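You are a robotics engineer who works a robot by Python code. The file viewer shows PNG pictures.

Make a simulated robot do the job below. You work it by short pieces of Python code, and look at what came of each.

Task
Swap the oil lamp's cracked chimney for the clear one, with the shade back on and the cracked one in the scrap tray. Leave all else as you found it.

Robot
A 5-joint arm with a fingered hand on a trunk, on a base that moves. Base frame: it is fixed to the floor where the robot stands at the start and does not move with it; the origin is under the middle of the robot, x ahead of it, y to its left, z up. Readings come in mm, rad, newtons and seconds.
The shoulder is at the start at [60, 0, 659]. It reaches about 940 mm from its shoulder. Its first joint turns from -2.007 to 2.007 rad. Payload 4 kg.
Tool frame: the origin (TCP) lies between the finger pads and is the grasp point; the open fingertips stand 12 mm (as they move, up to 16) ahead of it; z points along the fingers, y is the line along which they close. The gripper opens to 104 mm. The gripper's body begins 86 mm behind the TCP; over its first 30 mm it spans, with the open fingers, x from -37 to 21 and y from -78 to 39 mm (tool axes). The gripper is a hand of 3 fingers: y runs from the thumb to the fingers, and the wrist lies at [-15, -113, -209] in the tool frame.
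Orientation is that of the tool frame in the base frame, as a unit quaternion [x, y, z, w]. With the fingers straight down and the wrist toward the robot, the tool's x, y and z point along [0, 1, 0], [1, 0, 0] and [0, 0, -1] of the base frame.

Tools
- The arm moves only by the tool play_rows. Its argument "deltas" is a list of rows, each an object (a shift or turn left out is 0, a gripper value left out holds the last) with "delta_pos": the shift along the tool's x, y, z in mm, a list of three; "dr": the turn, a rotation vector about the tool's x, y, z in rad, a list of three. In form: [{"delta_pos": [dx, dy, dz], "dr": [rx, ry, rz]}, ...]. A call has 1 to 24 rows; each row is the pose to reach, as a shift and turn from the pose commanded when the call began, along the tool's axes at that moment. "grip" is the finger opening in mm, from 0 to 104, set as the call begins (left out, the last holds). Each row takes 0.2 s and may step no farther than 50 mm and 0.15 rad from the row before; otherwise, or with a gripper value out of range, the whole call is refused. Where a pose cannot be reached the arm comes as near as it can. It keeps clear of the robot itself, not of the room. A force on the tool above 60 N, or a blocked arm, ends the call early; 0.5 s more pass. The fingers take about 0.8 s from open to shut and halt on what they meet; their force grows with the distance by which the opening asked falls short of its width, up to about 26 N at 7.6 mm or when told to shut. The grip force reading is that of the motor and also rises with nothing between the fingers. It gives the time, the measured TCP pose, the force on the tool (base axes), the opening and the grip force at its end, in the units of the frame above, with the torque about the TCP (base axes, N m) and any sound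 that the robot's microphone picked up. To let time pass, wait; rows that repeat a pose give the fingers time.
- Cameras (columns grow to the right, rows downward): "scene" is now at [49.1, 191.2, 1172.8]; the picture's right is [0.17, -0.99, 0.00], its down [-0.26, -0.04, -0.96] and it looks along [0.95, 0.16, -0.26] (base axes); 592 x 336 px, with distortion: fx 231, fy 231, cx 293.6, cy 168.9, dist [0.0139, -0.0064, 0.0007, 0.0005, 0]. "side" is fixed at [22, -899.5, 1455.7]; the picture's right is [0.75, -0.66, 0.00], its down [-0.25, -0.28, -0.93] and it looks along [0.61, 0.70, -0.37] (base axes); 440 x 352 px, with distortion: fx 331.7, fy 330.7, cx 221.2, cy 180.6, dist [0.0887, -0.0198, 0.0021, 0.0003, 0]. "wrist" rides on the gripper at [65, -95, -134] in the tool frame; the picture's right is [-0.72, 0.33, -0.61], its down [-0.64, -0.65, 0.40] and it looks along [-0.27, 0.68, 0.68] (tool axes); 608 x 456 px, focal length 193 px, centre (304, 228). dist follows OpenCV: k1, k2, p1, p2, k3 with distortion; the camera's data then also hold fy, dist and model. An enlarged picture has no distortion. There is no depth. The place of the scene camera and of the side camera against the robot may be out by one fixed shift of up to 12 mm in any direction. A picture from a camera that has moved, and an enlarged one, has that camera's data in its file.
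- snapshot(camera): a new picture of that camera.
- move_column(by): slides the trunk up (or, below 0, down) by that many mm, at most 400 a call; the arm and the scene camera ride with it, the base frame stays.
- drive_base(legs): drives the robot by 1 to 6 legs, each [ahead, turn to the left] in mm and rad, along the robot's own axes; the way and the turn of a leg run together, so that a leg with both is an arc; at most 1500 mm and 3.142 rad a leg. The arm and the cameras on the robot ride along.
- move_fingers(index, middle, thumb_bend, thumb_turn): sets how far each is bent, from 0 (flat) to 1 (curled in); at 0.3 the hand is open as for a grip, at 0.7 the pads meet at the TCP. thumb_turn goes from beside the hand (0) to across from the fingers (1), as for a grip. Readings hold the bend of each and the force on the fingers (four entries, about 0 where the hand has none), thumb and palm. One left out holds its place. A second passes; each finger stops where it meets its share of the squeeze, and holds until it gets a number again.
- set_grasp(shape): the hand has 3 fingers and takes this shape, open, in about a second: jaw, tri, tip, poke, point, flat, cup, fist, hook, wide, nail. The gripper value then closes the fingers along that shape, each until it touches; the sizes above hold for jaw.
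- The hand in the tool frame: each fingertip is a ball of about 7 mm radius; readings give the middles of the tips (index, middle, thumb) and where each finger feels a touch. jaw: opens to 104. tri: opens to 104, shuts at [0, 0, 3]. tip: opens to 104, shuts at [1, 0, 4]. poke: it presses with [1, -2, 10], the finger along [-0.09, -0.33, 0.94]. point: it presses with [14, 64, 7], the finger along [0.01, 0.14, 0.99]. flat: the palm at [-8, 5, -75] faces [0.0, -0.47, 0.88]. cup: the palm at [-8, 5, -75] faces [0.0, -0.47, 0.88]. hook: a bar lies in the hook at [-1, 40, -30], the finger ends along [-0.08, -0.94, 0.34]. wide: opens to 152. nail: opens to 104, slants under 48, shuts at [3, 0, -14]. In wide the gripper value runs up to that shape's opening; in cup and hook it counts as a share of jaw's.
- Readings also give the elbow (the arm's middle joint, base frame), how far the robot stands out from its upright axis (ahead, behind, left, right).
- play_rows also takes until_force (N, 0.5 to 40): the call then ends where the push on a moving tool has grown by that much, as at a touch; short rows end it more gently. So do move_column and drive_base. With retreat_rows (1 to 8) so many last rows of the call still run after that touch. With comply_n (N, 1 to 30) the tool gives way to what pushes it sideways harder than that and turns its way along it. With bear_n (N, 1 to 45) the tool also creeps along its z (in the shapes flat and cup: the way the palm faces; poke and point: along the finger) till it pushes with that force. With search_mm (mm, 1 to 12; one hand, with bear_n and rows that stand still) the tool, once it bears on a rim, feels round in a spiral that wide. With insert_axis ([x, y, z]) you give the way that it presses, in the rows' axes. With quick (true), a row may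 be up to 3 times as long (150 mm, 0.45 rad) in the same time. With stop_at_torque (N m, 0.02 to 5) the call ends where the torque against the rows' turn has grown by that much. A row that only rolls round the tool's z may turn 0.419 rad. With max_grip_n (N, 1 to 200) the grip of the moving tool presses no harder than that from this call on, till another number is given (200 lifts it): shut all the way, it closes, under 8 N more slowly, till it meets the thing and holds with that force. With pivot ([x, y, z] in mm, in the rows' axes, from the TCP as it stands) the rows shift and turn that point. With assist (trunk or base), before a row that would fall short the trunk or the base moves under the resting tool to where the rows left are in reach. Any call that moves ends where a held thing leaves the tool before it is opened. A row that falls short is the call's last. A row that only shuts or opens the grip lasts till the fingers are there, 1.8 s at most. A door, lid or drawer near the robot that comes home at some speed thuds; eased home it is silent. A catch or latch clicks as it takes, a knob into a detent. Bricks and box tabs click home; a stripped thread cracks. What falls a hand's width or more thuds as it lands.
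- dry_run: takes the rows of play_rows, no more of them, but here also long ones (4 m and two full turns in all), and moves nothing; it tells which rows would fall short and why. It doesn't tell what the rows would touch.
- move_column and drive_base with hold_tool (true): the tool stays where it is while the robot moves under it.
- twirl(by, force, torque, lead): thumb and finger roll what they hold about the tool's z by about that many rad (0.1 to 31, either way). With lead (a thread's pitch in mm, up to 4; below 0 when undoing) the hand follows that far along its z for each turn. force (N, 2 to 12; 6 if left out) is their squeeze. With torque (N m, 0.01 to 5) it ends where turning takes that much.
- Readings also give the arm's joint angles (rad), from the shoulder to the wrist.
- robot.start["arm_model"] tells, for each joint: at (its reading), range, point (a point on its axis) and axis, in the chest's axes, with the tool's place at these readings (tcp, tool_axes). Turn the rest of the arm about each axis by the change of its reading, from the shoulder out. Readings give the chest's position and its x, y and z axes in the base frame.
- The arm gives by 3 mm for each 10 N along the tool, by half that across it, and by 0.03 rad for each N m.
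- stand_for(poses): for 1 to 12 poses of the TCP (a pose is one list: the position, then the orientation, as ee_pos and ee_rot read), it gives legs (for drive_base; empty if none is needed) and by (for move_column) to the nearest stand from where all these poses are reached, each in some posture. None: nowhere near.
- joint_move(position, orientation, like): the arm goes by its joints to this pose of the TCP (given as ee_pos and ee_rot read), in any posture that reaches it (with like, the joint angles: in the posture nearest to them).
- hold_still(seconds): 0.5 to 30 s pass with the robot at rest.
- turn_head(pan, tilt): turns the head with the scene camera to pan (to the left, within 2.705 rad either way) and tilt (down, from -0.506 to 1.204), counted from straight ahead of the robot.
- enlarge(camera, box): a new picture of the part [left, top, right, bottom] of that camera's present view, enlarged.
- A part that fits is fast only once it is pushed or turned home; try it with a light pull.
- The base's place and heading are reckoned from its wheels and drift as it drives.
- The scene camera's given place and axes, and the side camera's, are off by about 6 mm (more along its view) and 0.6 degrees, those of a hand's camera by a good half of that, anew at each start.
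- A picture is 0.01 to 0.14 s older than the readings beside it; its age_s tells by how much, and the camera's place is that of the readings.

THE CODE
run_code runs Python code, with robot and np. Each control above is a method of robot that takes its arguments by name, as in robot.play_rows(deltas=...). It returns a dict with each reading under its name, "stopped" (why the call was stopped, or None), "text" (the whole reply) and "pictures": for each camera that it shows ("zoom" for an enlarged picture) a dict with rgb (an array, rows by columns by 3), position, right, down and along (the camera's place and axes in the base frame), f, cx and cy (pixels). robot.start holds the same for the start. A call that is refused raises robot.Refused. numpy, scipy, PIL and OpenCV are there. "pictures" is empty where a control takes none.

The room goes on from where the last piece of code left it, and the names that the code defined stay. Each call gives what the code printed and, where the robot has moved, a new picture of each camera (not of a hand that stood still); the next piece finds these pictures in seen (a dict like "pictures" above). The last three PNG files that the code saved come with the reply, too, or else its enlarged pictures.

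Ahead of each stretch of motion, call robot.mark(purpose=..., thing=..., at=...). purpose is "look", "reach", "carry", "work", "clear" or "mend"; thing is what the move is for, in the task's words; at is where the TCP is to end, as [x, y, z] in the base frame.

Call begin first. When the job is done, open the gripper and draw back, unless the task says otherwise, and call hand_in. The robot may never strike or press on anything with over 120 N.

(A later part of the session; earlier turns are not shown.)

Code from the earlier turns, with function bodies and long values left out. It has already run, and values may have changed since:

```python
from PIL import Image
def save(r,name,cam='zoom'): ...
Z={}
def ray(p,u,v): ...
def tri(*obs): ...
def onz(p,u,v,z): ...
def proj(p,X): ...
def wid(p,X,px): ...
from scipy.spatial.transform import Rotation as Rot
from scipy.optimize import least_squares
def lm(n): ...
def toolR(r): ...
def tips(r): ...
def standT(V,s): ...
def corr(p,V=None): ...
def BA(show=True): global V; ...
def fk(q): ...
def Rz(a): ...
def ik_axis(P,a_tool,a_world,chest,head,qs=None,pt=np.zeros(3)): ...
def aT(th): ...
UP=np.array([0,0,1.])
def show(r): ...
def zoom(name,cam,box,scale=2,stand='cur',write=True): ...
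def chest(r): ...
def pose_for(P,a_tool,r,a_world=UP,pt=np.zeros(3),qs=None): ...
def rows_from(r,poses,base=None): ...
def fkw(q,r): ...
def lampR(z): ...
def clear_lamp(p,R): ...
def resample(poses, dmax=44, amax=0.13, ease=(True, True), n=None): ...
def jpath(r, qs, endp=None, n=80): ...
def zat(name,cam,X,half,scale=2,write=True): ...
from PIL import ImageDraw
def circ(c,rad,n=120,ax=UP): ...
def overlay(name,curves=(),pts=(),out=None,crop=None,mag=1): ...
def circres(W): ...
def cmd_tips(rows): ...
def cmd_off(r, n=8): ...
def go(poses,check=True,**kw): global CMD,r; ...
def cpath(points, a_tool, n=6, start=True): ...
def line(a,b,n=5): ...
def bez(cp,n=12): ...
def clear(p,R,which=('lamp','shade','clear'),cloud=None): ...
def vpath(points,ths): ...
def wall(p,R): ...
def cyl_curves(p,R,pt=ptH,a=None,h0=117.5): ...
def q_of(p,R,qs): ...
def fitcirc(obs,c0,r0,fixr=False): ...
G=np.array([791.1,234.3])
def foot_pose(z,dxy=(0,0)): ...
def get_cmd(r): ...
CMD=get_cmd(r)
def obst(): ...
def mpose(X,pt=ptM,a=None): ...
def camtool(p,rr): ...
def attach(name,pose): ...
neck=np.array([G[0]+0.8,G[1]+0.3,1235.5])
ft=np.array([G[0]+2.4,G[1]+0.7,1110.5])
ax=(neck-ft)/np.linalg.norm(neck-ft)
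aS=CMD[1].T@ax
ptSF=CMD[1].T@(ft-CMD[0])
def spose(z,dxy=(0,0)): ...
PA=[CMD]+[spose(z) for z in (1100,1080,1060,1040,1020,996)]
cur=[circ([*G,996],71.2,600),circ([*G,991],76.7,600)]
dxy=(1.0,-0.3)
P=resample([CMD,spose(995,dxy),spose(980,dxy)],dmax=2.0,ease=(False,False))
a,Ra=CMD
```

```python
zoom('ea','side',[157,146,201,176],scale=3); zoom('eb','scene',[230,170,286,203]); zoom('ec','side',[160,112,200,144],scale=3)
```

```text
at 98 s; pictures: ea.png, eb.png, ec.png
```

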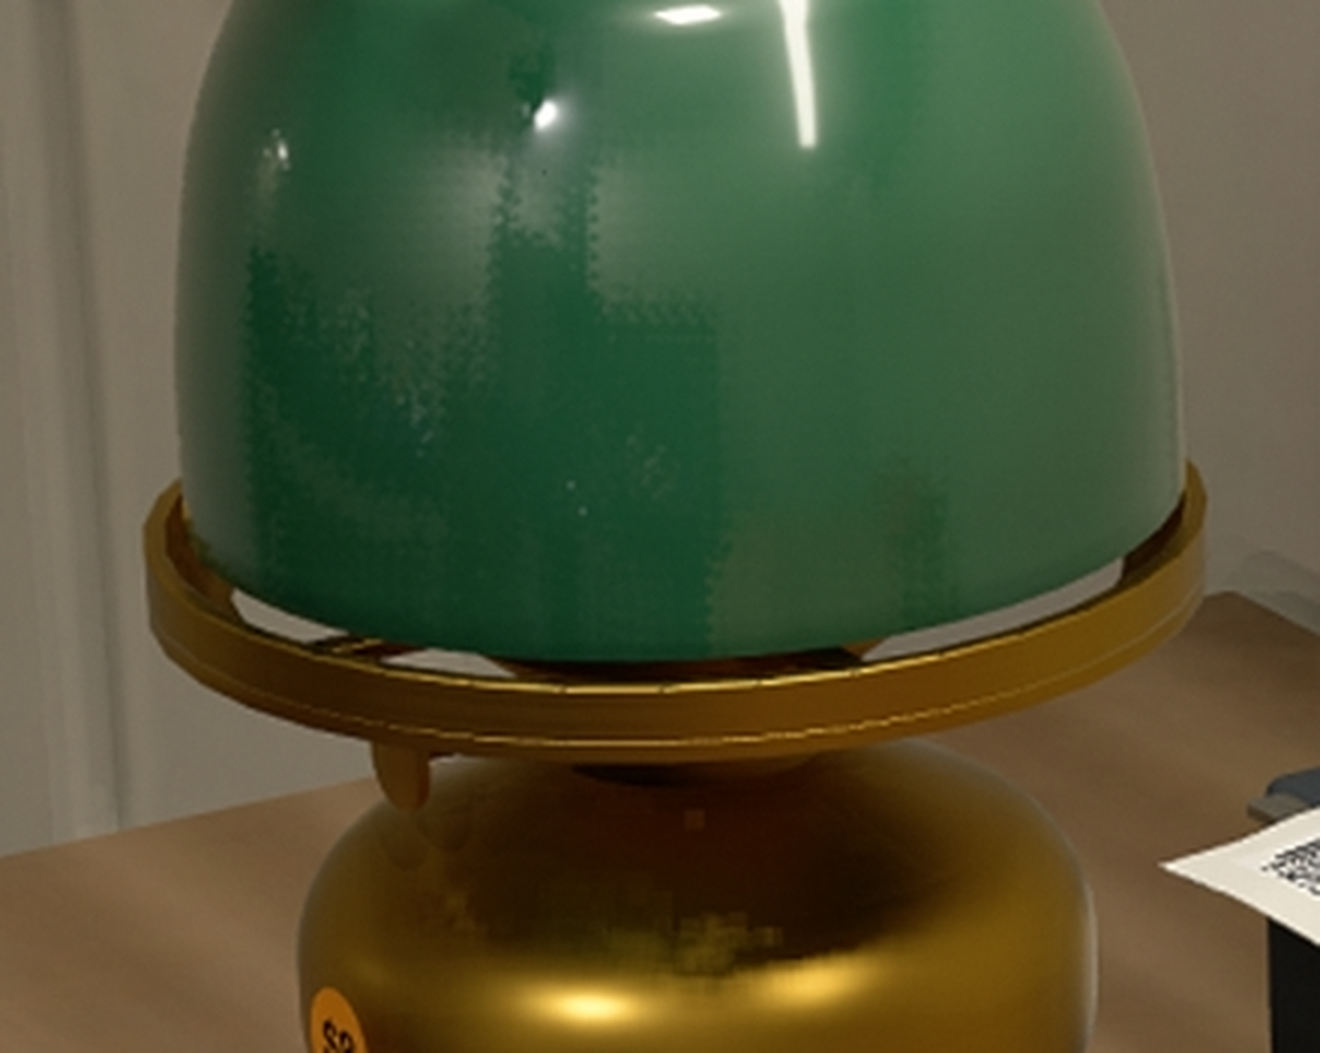

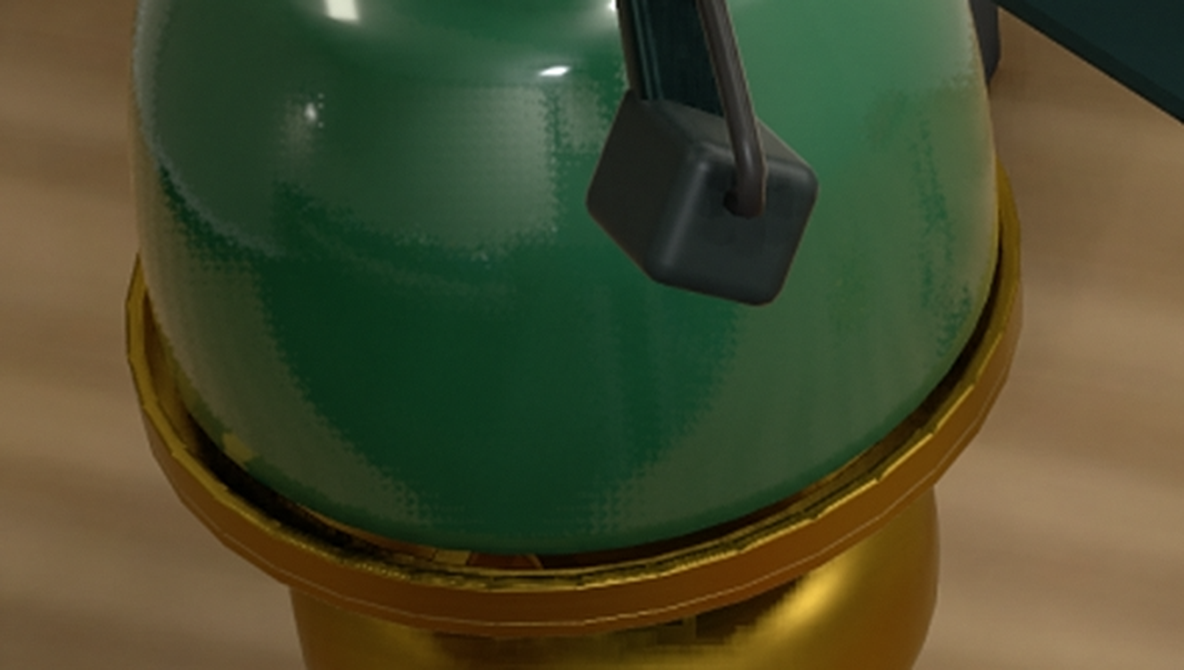

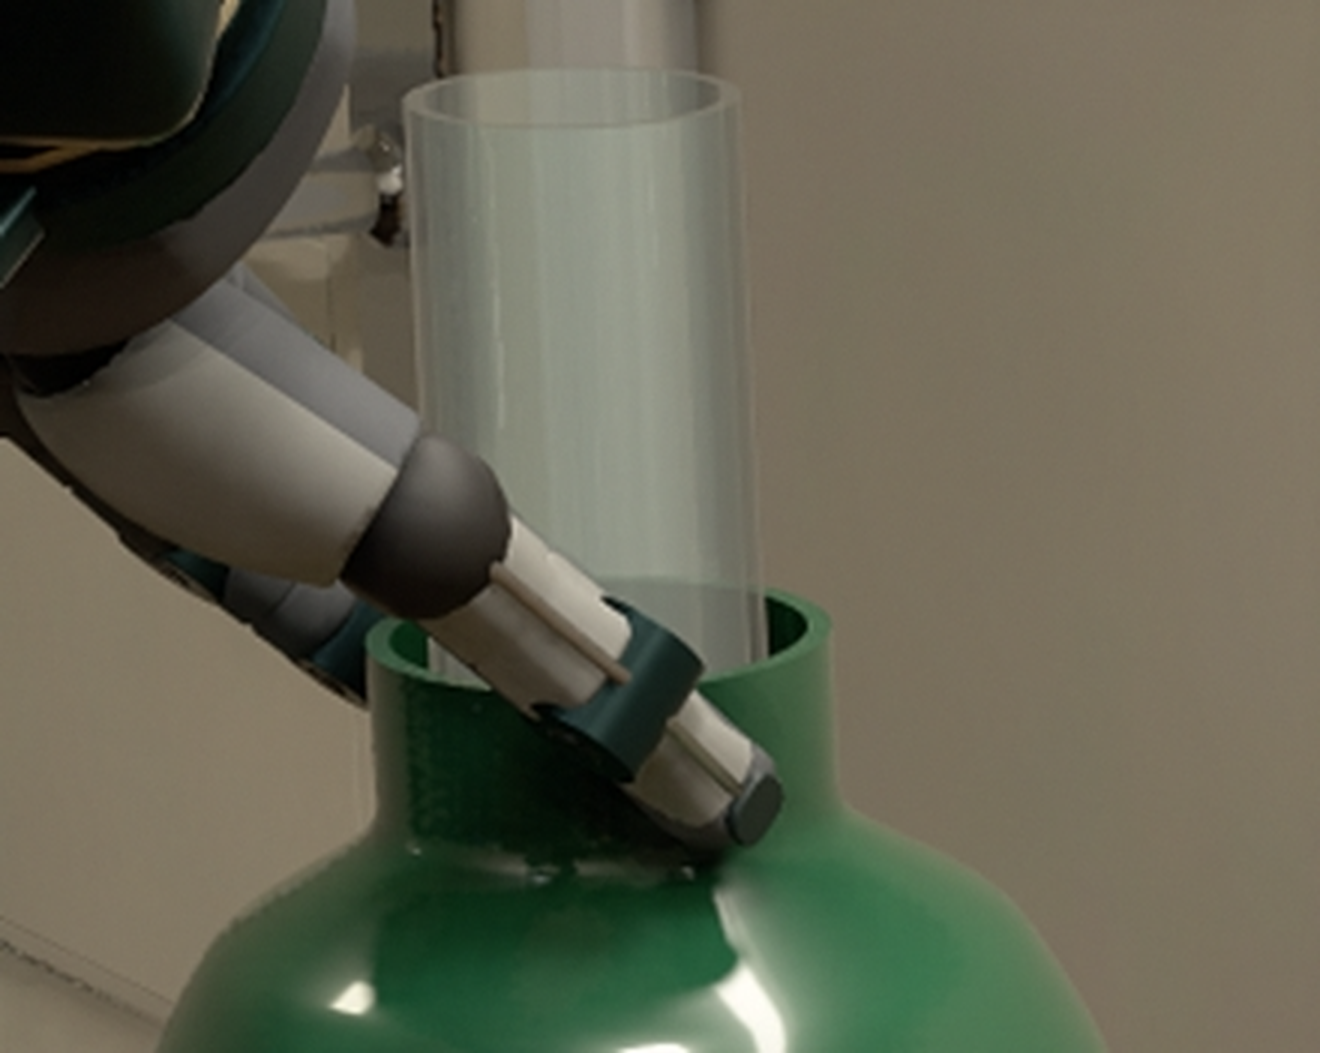

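```python
from scipy.ndimage import map_coordinates, gaussian_filter
def trace(name,c,rad,axis=UP,span=75,win=14,mode='green',n=31):
    p=corr(Z[name]); s=p['scale']; I=p['rgb'].astype(float); F=gaussian_filter((I[...,1]-I[...,0])/(I.sum(2)+30),0.7)
    v=p['position']-c; v=v-axis*(v@axis); v/=np.linalg.norm(v); w=np.cross(axis,v); out=[]
    for t in np.radians(np.linspace(-span,span,n)):
        X=c+rad*(np.cos(t)*v+np.sin(t)*w); T=-np.sin(t)*v+np.cos(t)*w; a,b=proj(p,[X,X+T]); tt=(b-a)/np.linalg.norm(b-a); nn=np.array([tt[1],-tt[0]])
        if nn@(a-proj(p,c)[0])<0: nn=-nn
        ss=np.arange(-win,win,0.5); Q=(a+ss[:,None]*nn+.5)/s-.5; f=map_coordinates(F,[Q[:,1],Q[:,0]],order=1); g=-np.gradient(f); i=np.argmax(g)
        if 0<i<len(ss)-1: out.append(a+ss[i]*nn)
    return np.array(out)
def circfit(obs,x0,rprior=(71.3,0.3),neckc=None):
    def f(x):
        ax=np.array([x[4],x[5],1]); ax/=np.linalg.norm(ax); out=[]
        for k,pts in obs:
            p=corr(Z[k])
            for u,v in pts:
                o,d=ray(p,u,v); X=o+d*((x[:3]-o)@ax)/(d@ax); nn=(X-x[:3])/np.linalg.norm(X-x[:3]); X0=x[:3]+nn*x[3]
                a,b=proj(p,[X0,X0+np.cross(ax,nn)]); t=(b-a)/np.linalg.norm(b-a); e=np.array([u,v])-a; out.append((e[0]*t[1]-e[1]*t[0])/1.5)
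        out.append((x[3]-rprior[0])/rprior[1]); return np.array(out)
    s=least_squares(f,x0,loss='soft_l1',x_scale=[1,1,1,1,.01,.01]); return s.x,np.sqrt(np.diag(np.linalg.inv(s.jac.T@s.jac))),np.std(s.fun)
x=np.array([793,234.5,997.5,71.3,-0.015,0])
for it in range(2):
    ax=np.array([x[4],x[5],1]); ax/=np.linalg.norm(ax)
    ob=[(k,trace(k,x[:3],x[3],ax,span=68)) for k in ('ea','eb')]
    x,sdx,rms=circfit(ob,x); print(x,sdx,rms)
footx=x
for k,pts in ob:
    overlay(k,[circ(x[:3],x[3],700,ax),circ([*G,994],76.3,700)],out=k+'_o')
    im=Image.open(k+'_o.png'); d=ImageDraw.Draw(im)
    for u,v in pts: d.ellipse((u-2,v-2,u+2,v+2),outline=(0,255,255))
    im.save(k+'_o.png')
```

```text
[793.007 234.365 997.554  71.932  -0.026  -0.014] [0.462 0.253 0.414 0.339 0.005 0.006] 0.9898958700439097
[793.232 234.54  997.853  72.141  -0.03   -0.018] [0.467 0.246 0.431 0.343 0.005 0.006] 1.0630753089790566
at 98 s; pictures: ea_o.png, eb_o.png
```

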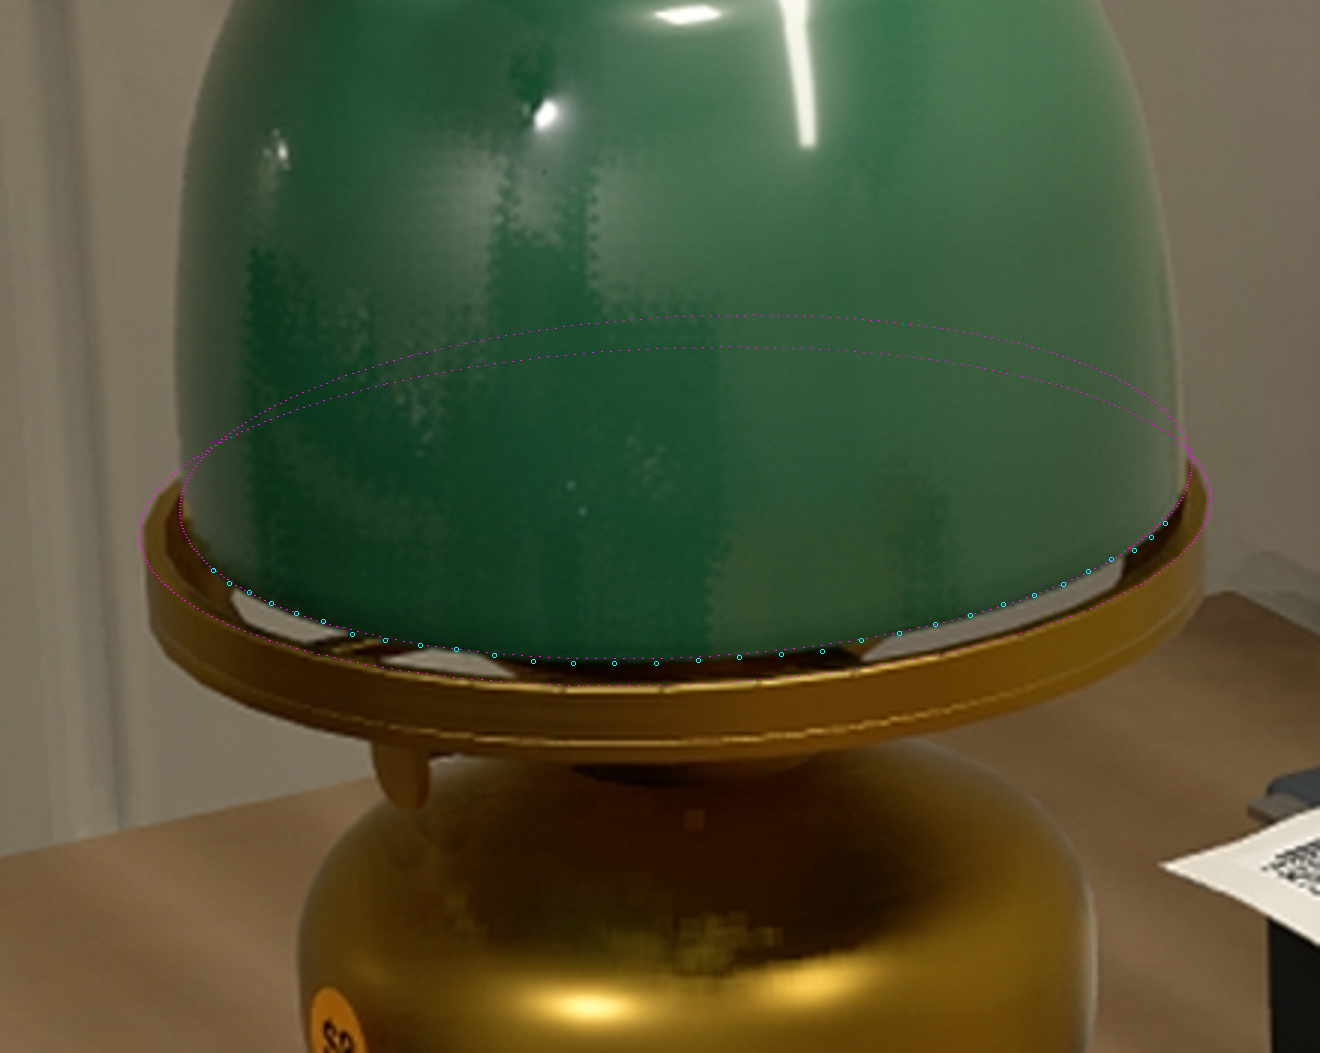

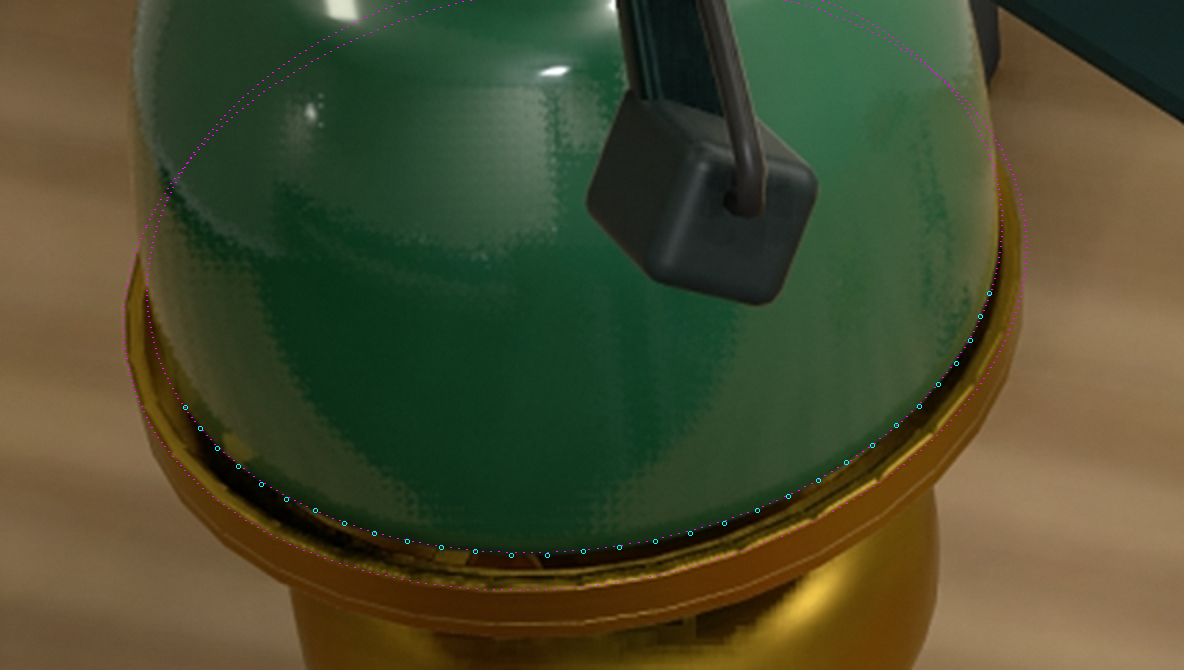

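```python
G2=np.array([790.9,234.5])
ft=np.array([G2[0]+2.0,G2[1]+0.3,997.4]); neck=np.array([G2[0]+0.2,G2[1],1122.4])
ax=(neck-ft)/np.linalg.norm(neck-ft); aS=CMD[1].T@ax; ptSF=CMD[1].T@(ft-CMD[0])
def spose(z,dxy=(0,0)): return mpose([G2[0]+dxy[0],G2[1]+dxy[1],z],ptSF,aS)[:2]
p1=spose(996.0); print(p1[0]-CMD[0],Rot.from_matrix(p1[1]@CMD[1].T).as_rotvec())
go([p1])
def measure(tag,x0):
    zoom(tag+'a','side',[157,146,201,176],scale=3); zoom(tag+'b','scene',[230,170,286,203])
    x=np.array(x0,float)
    for it in range(2):
        ax=np.array([x[4],x[5],1]); ax/=np.linalg.norm(ax)
        ob=[(k,trace(k,x[:3],x[3],ax,span=68)) for k in (tag+'a',tag+'b')]
        x,sdx,rms=circfit(ob,x,(71.6,0.1))
    print(x,sdx,rms); return x
print('before',circfit(ob,footx,(71.6,0.1))[0])
x=measure('g',[791,234.5,996,71.6,0,0])
```

```text
[-0.328 -0.007 -1.334] [-0.002  0.014 -0.004]
{'stopped': None, 'clock': 98.3, 'ee_pos': [788.4, 235.9, 1111.7], 'contact_force': [-0.8, 0.3, -3.7], 'moment': [0.02, 0.03, 0.0], 'width': 50.3, 'grasp_force': 15.1, 'finger forces': [8.8, 5.7, 0.1, 0.0, 14.8, 0.0], 'fingertips': [[5.8, 31.7, 4.7], [-11.1, 31.6, 3.4], [0.8, -35.1, 2.7]], 'joint angles': [-0.757, 0.405, 0.0, 1.501, 0.0, 0.278, -1.031], 'chest position': [160.6, -148.6, 1057.2], 'robot x, y, heading': [164.6, -147.7, -0.118]}
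['touch: [[5.3, 28.0, 5.2], [-11.8, 26.7, 3.7], [0.7, -30.8, 3.1]]', "joints allow a turn about the tool's z of: [0.0, 0.0]"]
cmd [ 787.032  236.575 1111.694] meas-cmd [ 1.368 -0.675  0.006] [-0.002 -0.     0.003] cmd-last row [-0.048  0.007  0.169]
before [792.738 234.305 997.462  71.716  -0.025  -0.015]
[790.578 234.799 995.038  71.641  -0.004  -0.005] [0.276 0.171 0.275 0.107 0.003 0.005] 1.3571548366556867
at 98 s; pictures: scene, wrist, side, ga.png, gb.png
```

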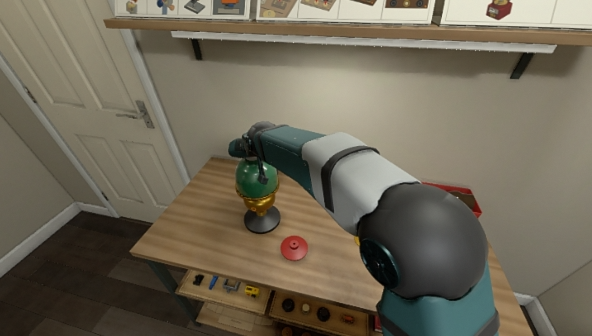

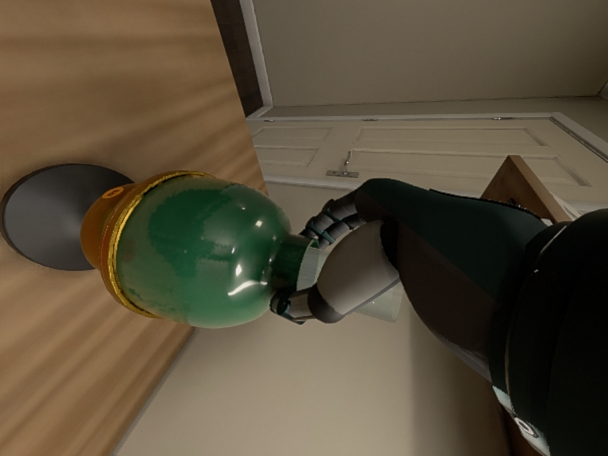

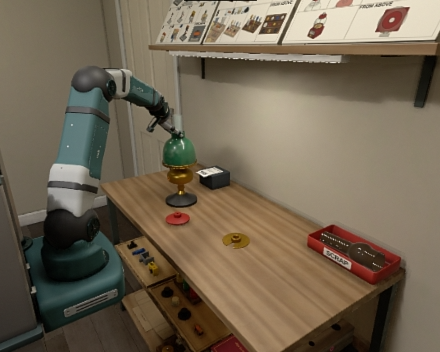

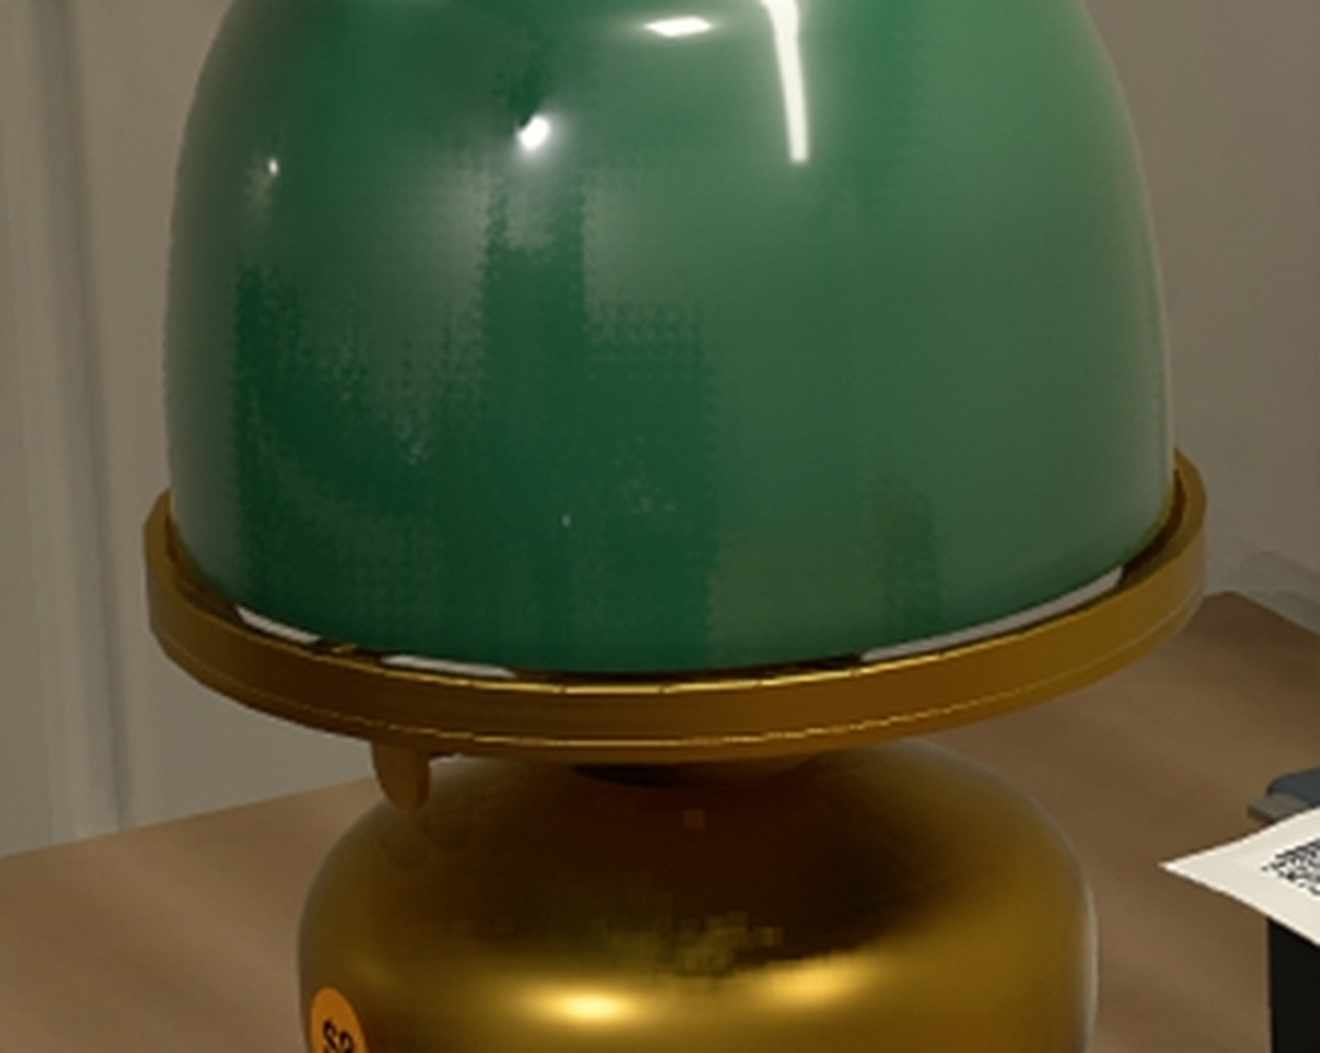

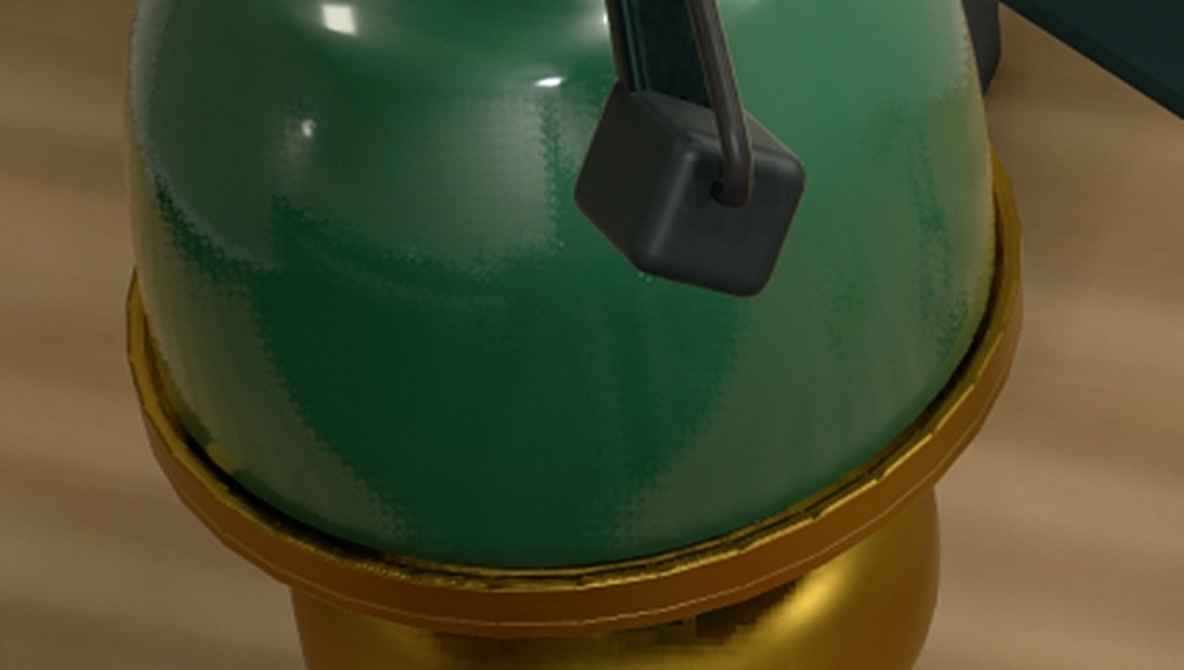

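```python
a,Ra=CMD
robot.mark(purpose='carry',thing='shade',at=[float(a[0]),float(a[1]),1101.])
go([(a+[0,0,-d],Ra) for d in np.arange(1.5,15.1,1.5)],until_force=4)
zoom('fa','side',[150,108,210,172]); zoom('fd','side',[157,146,201,176],scale=3); zoom('fe','scene',[230,170,286,203])
```

```text
{'stopped': "stopped in row 5: the force on the tool changed by as much as was asked; the commanded pose now lies on the row's line, as far along as the tool got", 'clock': 99.9, 'ee_pos': [787.3, 238.7, 1108.8], 'contact_force': [-0.1, 0.7, -2.1], 'moment': [-0.05, 0.0, 0.0], 'width': 50.3, 'grasp_force': 15.1, 'finger forces': [8.5, 6.0, 0.0, 0.0, 14.1, 0.1], 'fingertips': [[5.8, 31.7, 4.7], [-11.1, 32.5, 3.7], [-1.3, -34.9, 3.0]], 'joint angles': [-0.757, 0.408, 0.0, 1.506, 0.0, 0.269, -1.031], 'chest position': [160.6, -148.6, 1057.2], 'robot x, y, heading': [164.6, -147.7, -0.118]}
['touch: [[5.0, 27.5, 5.0], [-11.3, 26.8, 3.9], [-1.4, -29.8, 3.2]]', "joints allow a turn about the tool's z of: [0.0, 0.0]", "stopped in row 5: the force on the tool changed by as much as was asked; the commanded pose now lies on the row's line, as far along as the tool got"]
cmd [ 787.032  236.575 1107.777] meas-cmd [0.268 2.125 1.023] [-0.    -0.     0.003] cmd-last row [ 0.     0.    11.083]
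at 100 s; pictures: scene, wrist, side, fa.png, fd.png, fe.png
```

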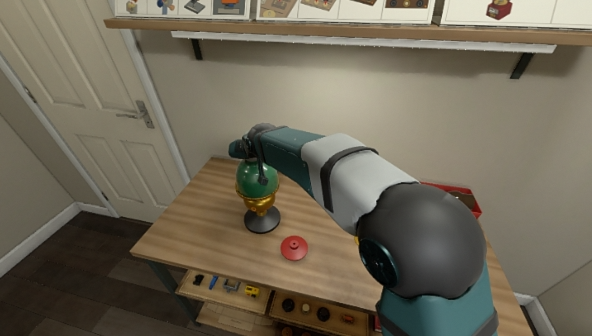

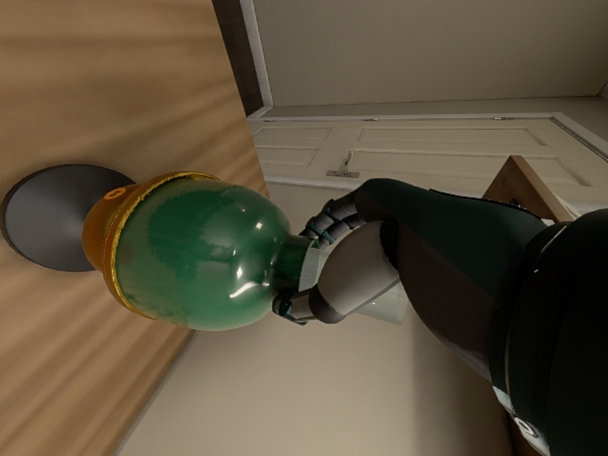

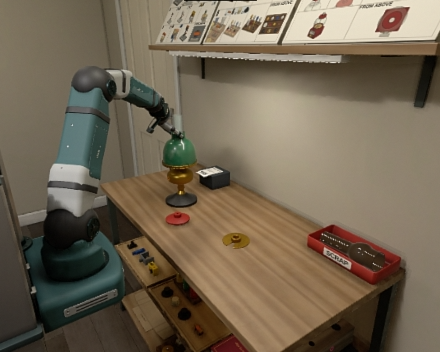

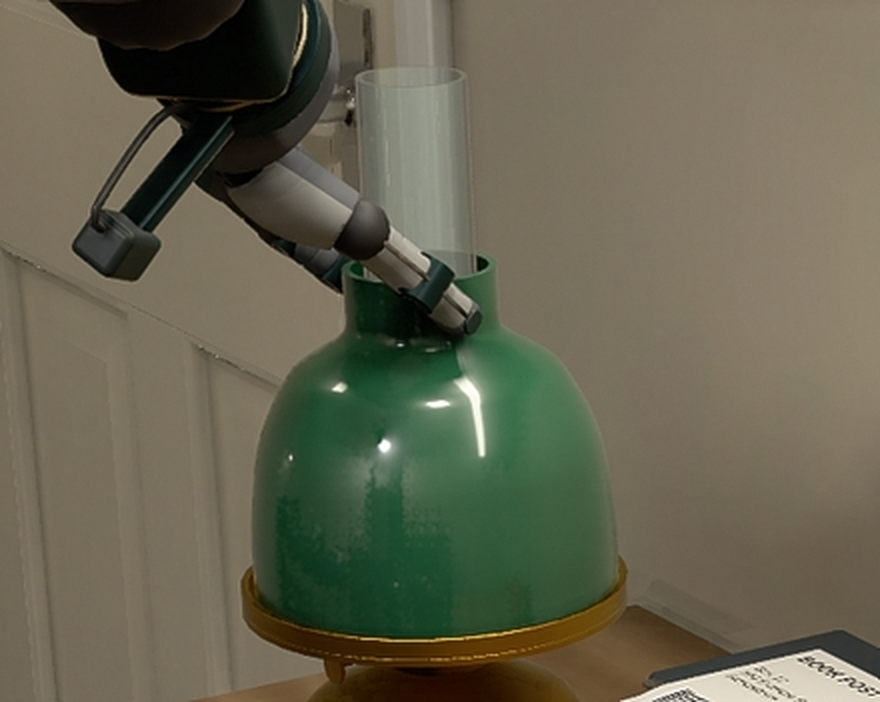

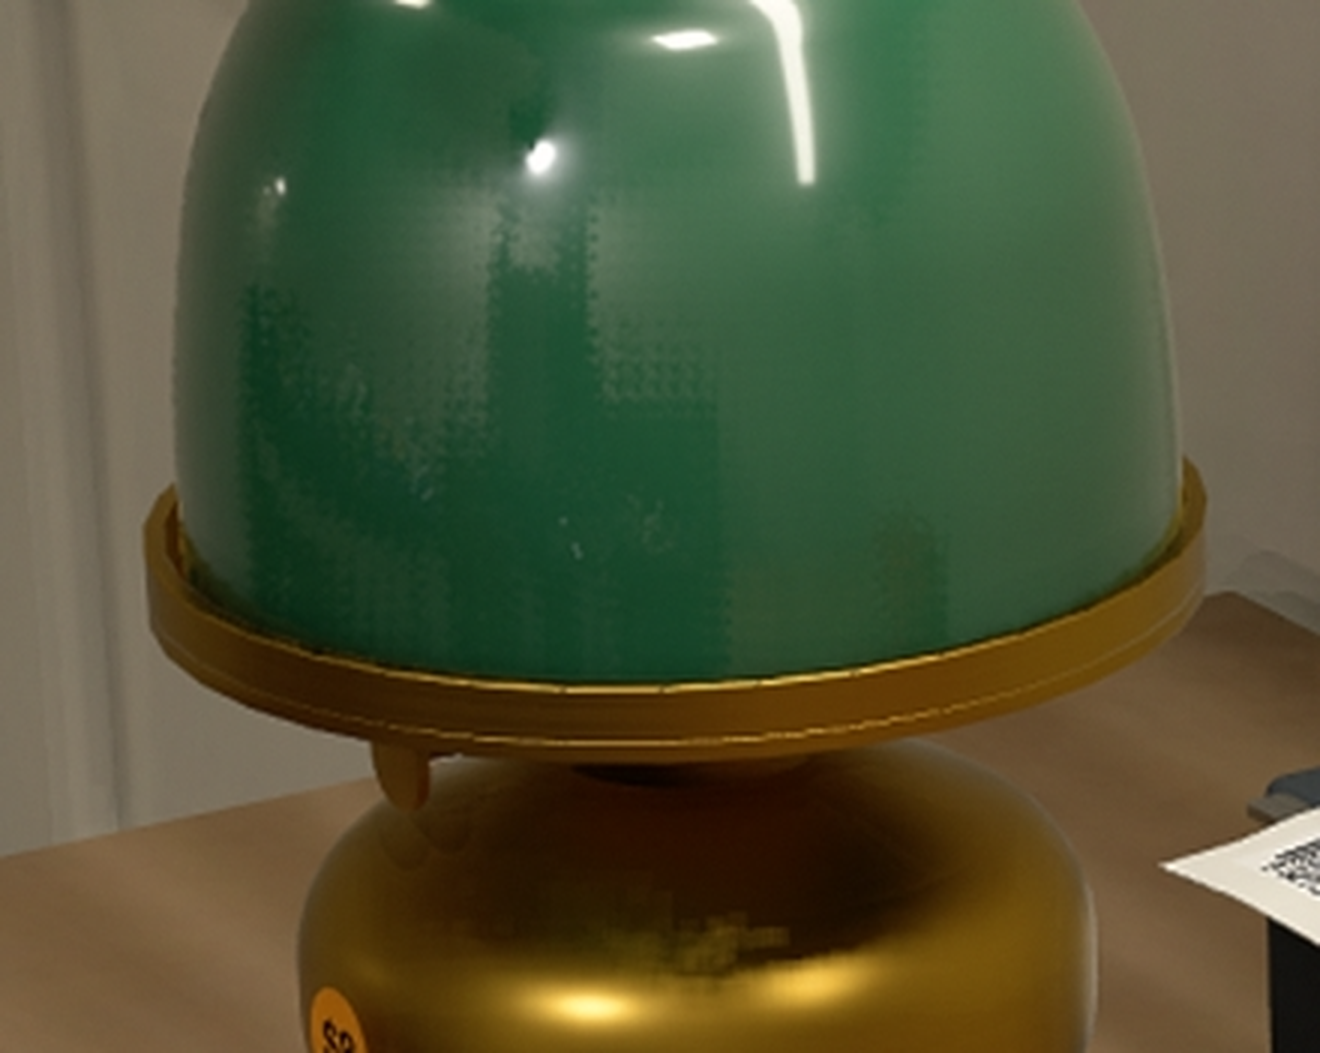

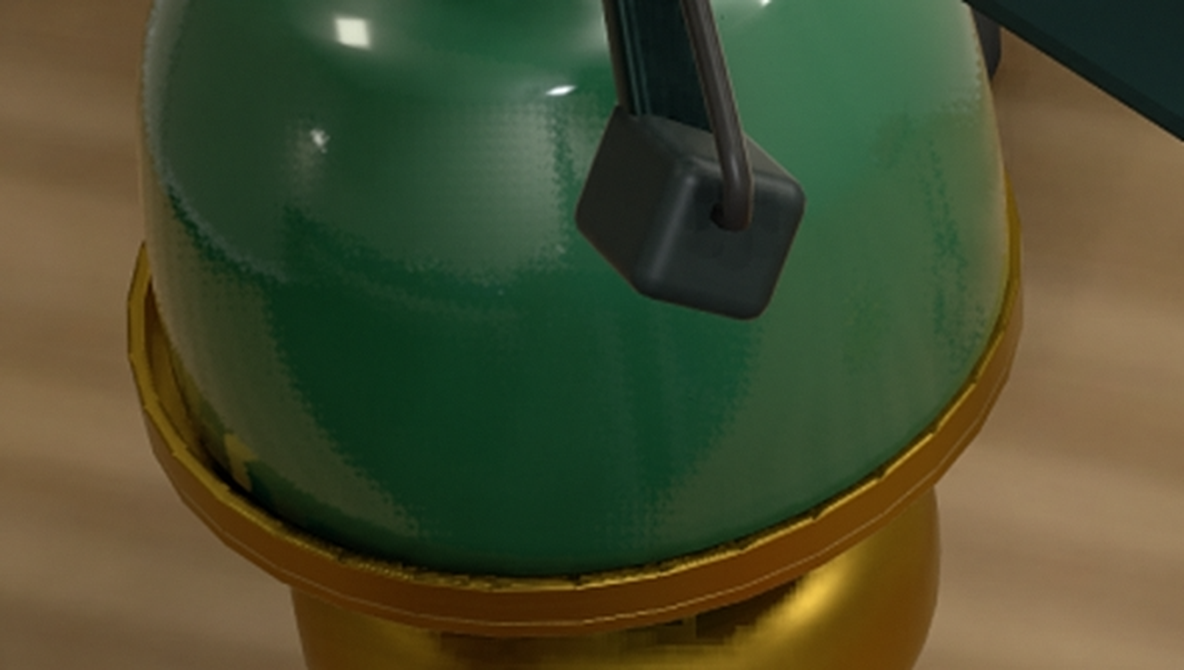

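```python
robot.mark(purpose='mend',thing='shade',at=[788.,239.,1101.])
a,Ra=CMD
go([(a+[0.4,1.1,0],Ra),(a+[0.9,2.3,-0.3],Ra)],until_force=4)
zoom('ha','side',[157,146,201,176],scale=3); zoom('hb','scene',[230,170,286,203])
```

```text
{'stopped': None, 'clock': 100.8, 'ee_pos': [786.9, 239.3, 1105.3], 'contact_force': [0.3, 0.1, -1.9], 'moment': [-0.09, 0.0, 0.02], 'width': 50.3, 'grasp_force': 15.4, 'finger forces': [8.0, 5.9, 0.0, 0.0, 14.3, 0.0], 'fingertips': [[5.8, 31.7, 4.7], [-11.1, 32.5, 3.7], [0.6, -34.7, 2.9]], 'joint angles': [-0.757, 0.414, 0.0, 1.499, 0.0, 0.272, -1.033], 'chest position': [160.5, -148.7, 1057.2], 'robot x, y, heading': [164.6, -147.7, -0.118]}
['touch: [[5.0, 28.4, 5.0], [-10.8, 26.6, 4.3], [-0.7, -30.1, 3.1]]', "joints allow a turn about the tool's z of: [0.0, 0.0]"]
cmd [ 787.907  238.742 1107.485] meas-cmd [-1.007  0.558 -2.185] [-0.005  0.     0.004] cmd-last row [-0.025 -0.133  0.008]
at 101 s; pictures: scene, wrist, side, ha.png, hb.png
```

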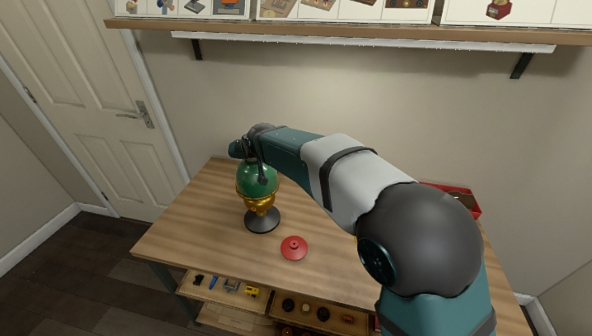

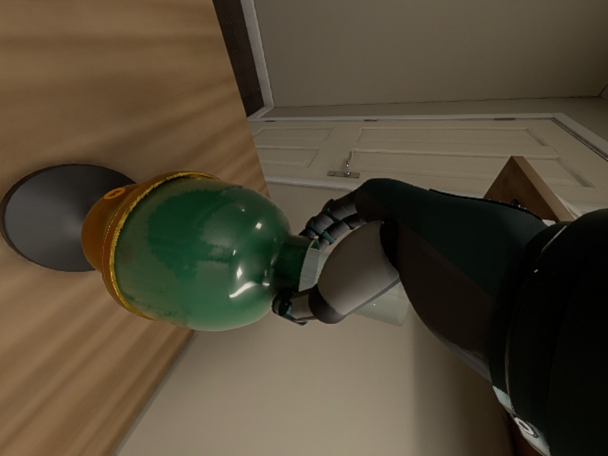

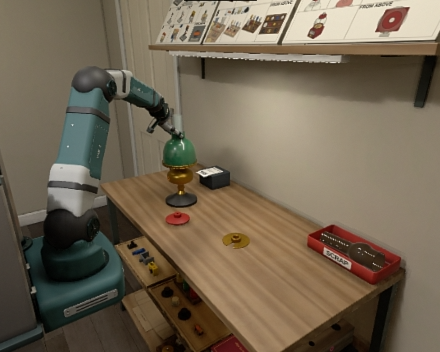

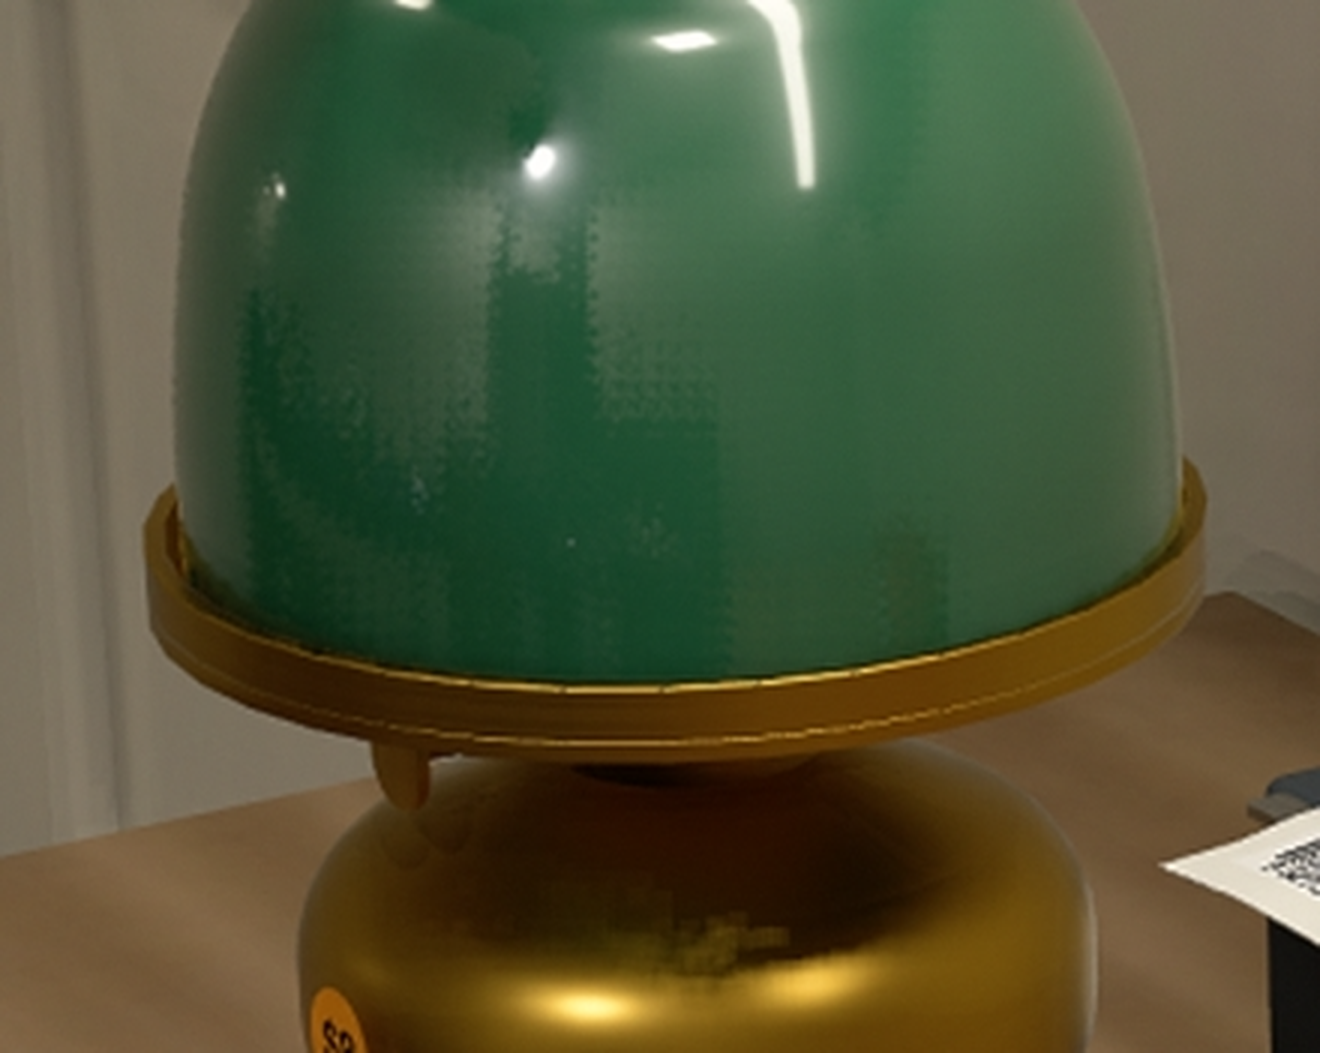

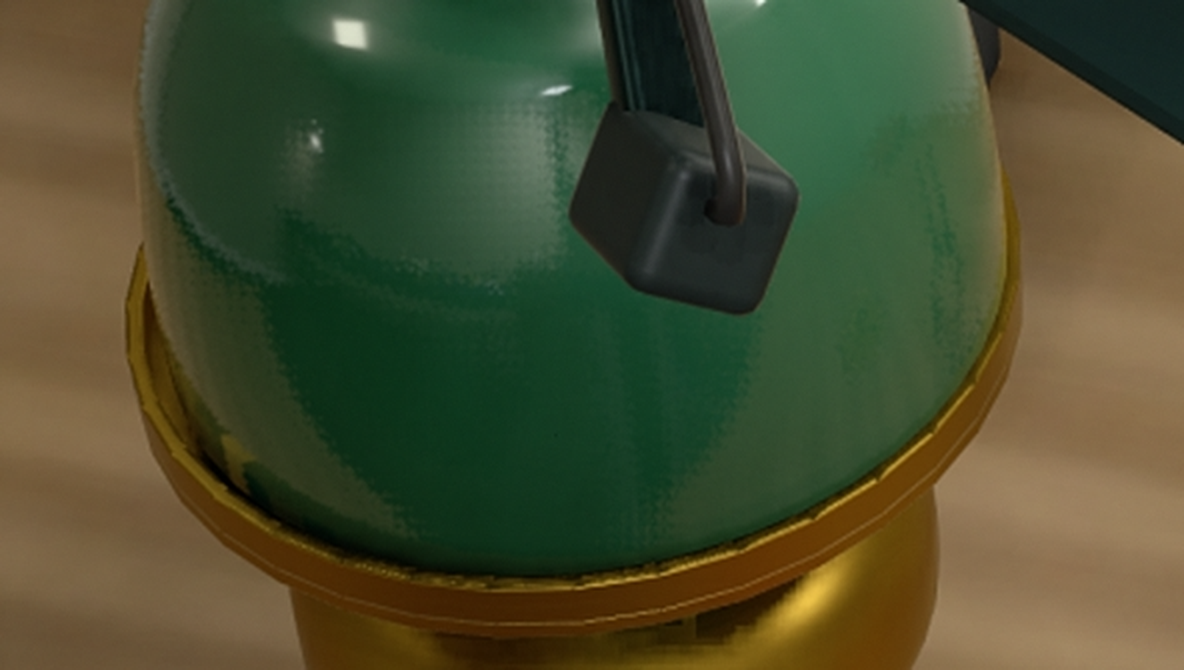

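```python
a,Ra=CMD
go([(a+[0.2,1.0,0.6],Ra),(a+[0.3,2.0,1.1],Ra)],until_force=4)
zoom('ha','side',[157,146,201,176],scale=3); zoom('hb','scene',[230,170,286,203]); zat('hc','wrist',[*G,1040],100)
```

```text
{'stopped': None, 'clock': 101.6, 'ee_pos': [788.9, 241.6, 1108.0], 'contact_force': [-1.1, -0.8, -1.4], 'moment': [0.0, 0.04, 0.0], 'width': 50.2, 'grasp_force': 15.4, 'finger forces': [7.9, 5.5, 0.1, 0.0, 14.3, 0.0], 'fingertips': [[5.8, 31.7, 4.7], [-11.1, 31.3, 3.6], [0.6, -35.6, 2.9]], 'joint angles': [-0.761, 0.417, 0.0, 1.494, 0.0, 0.274, -1.03], 'chest position': [160.6, -148.6, 1057.2], 'robot x, y, heading': [164.6, -147.7, -0.118]}
['touch: [[5.4, 28.2, 4.9], [-11.3, 26.9, 4.2], [0.3, -31.0, 2.9]]', "joints allow a turn about the tool's z of: [0.0, 0.0]"]
cmd [ 788.282  240.742 1108.569] meas-cmd [ 0.618  0.858 -0.569] [ 0.001 -0.     0.006] cmd-last row [ 0.075  0.    -0.017]
at 102 s; pictures: scene, wrist, side, ha.png, hb.png, hc.png
```

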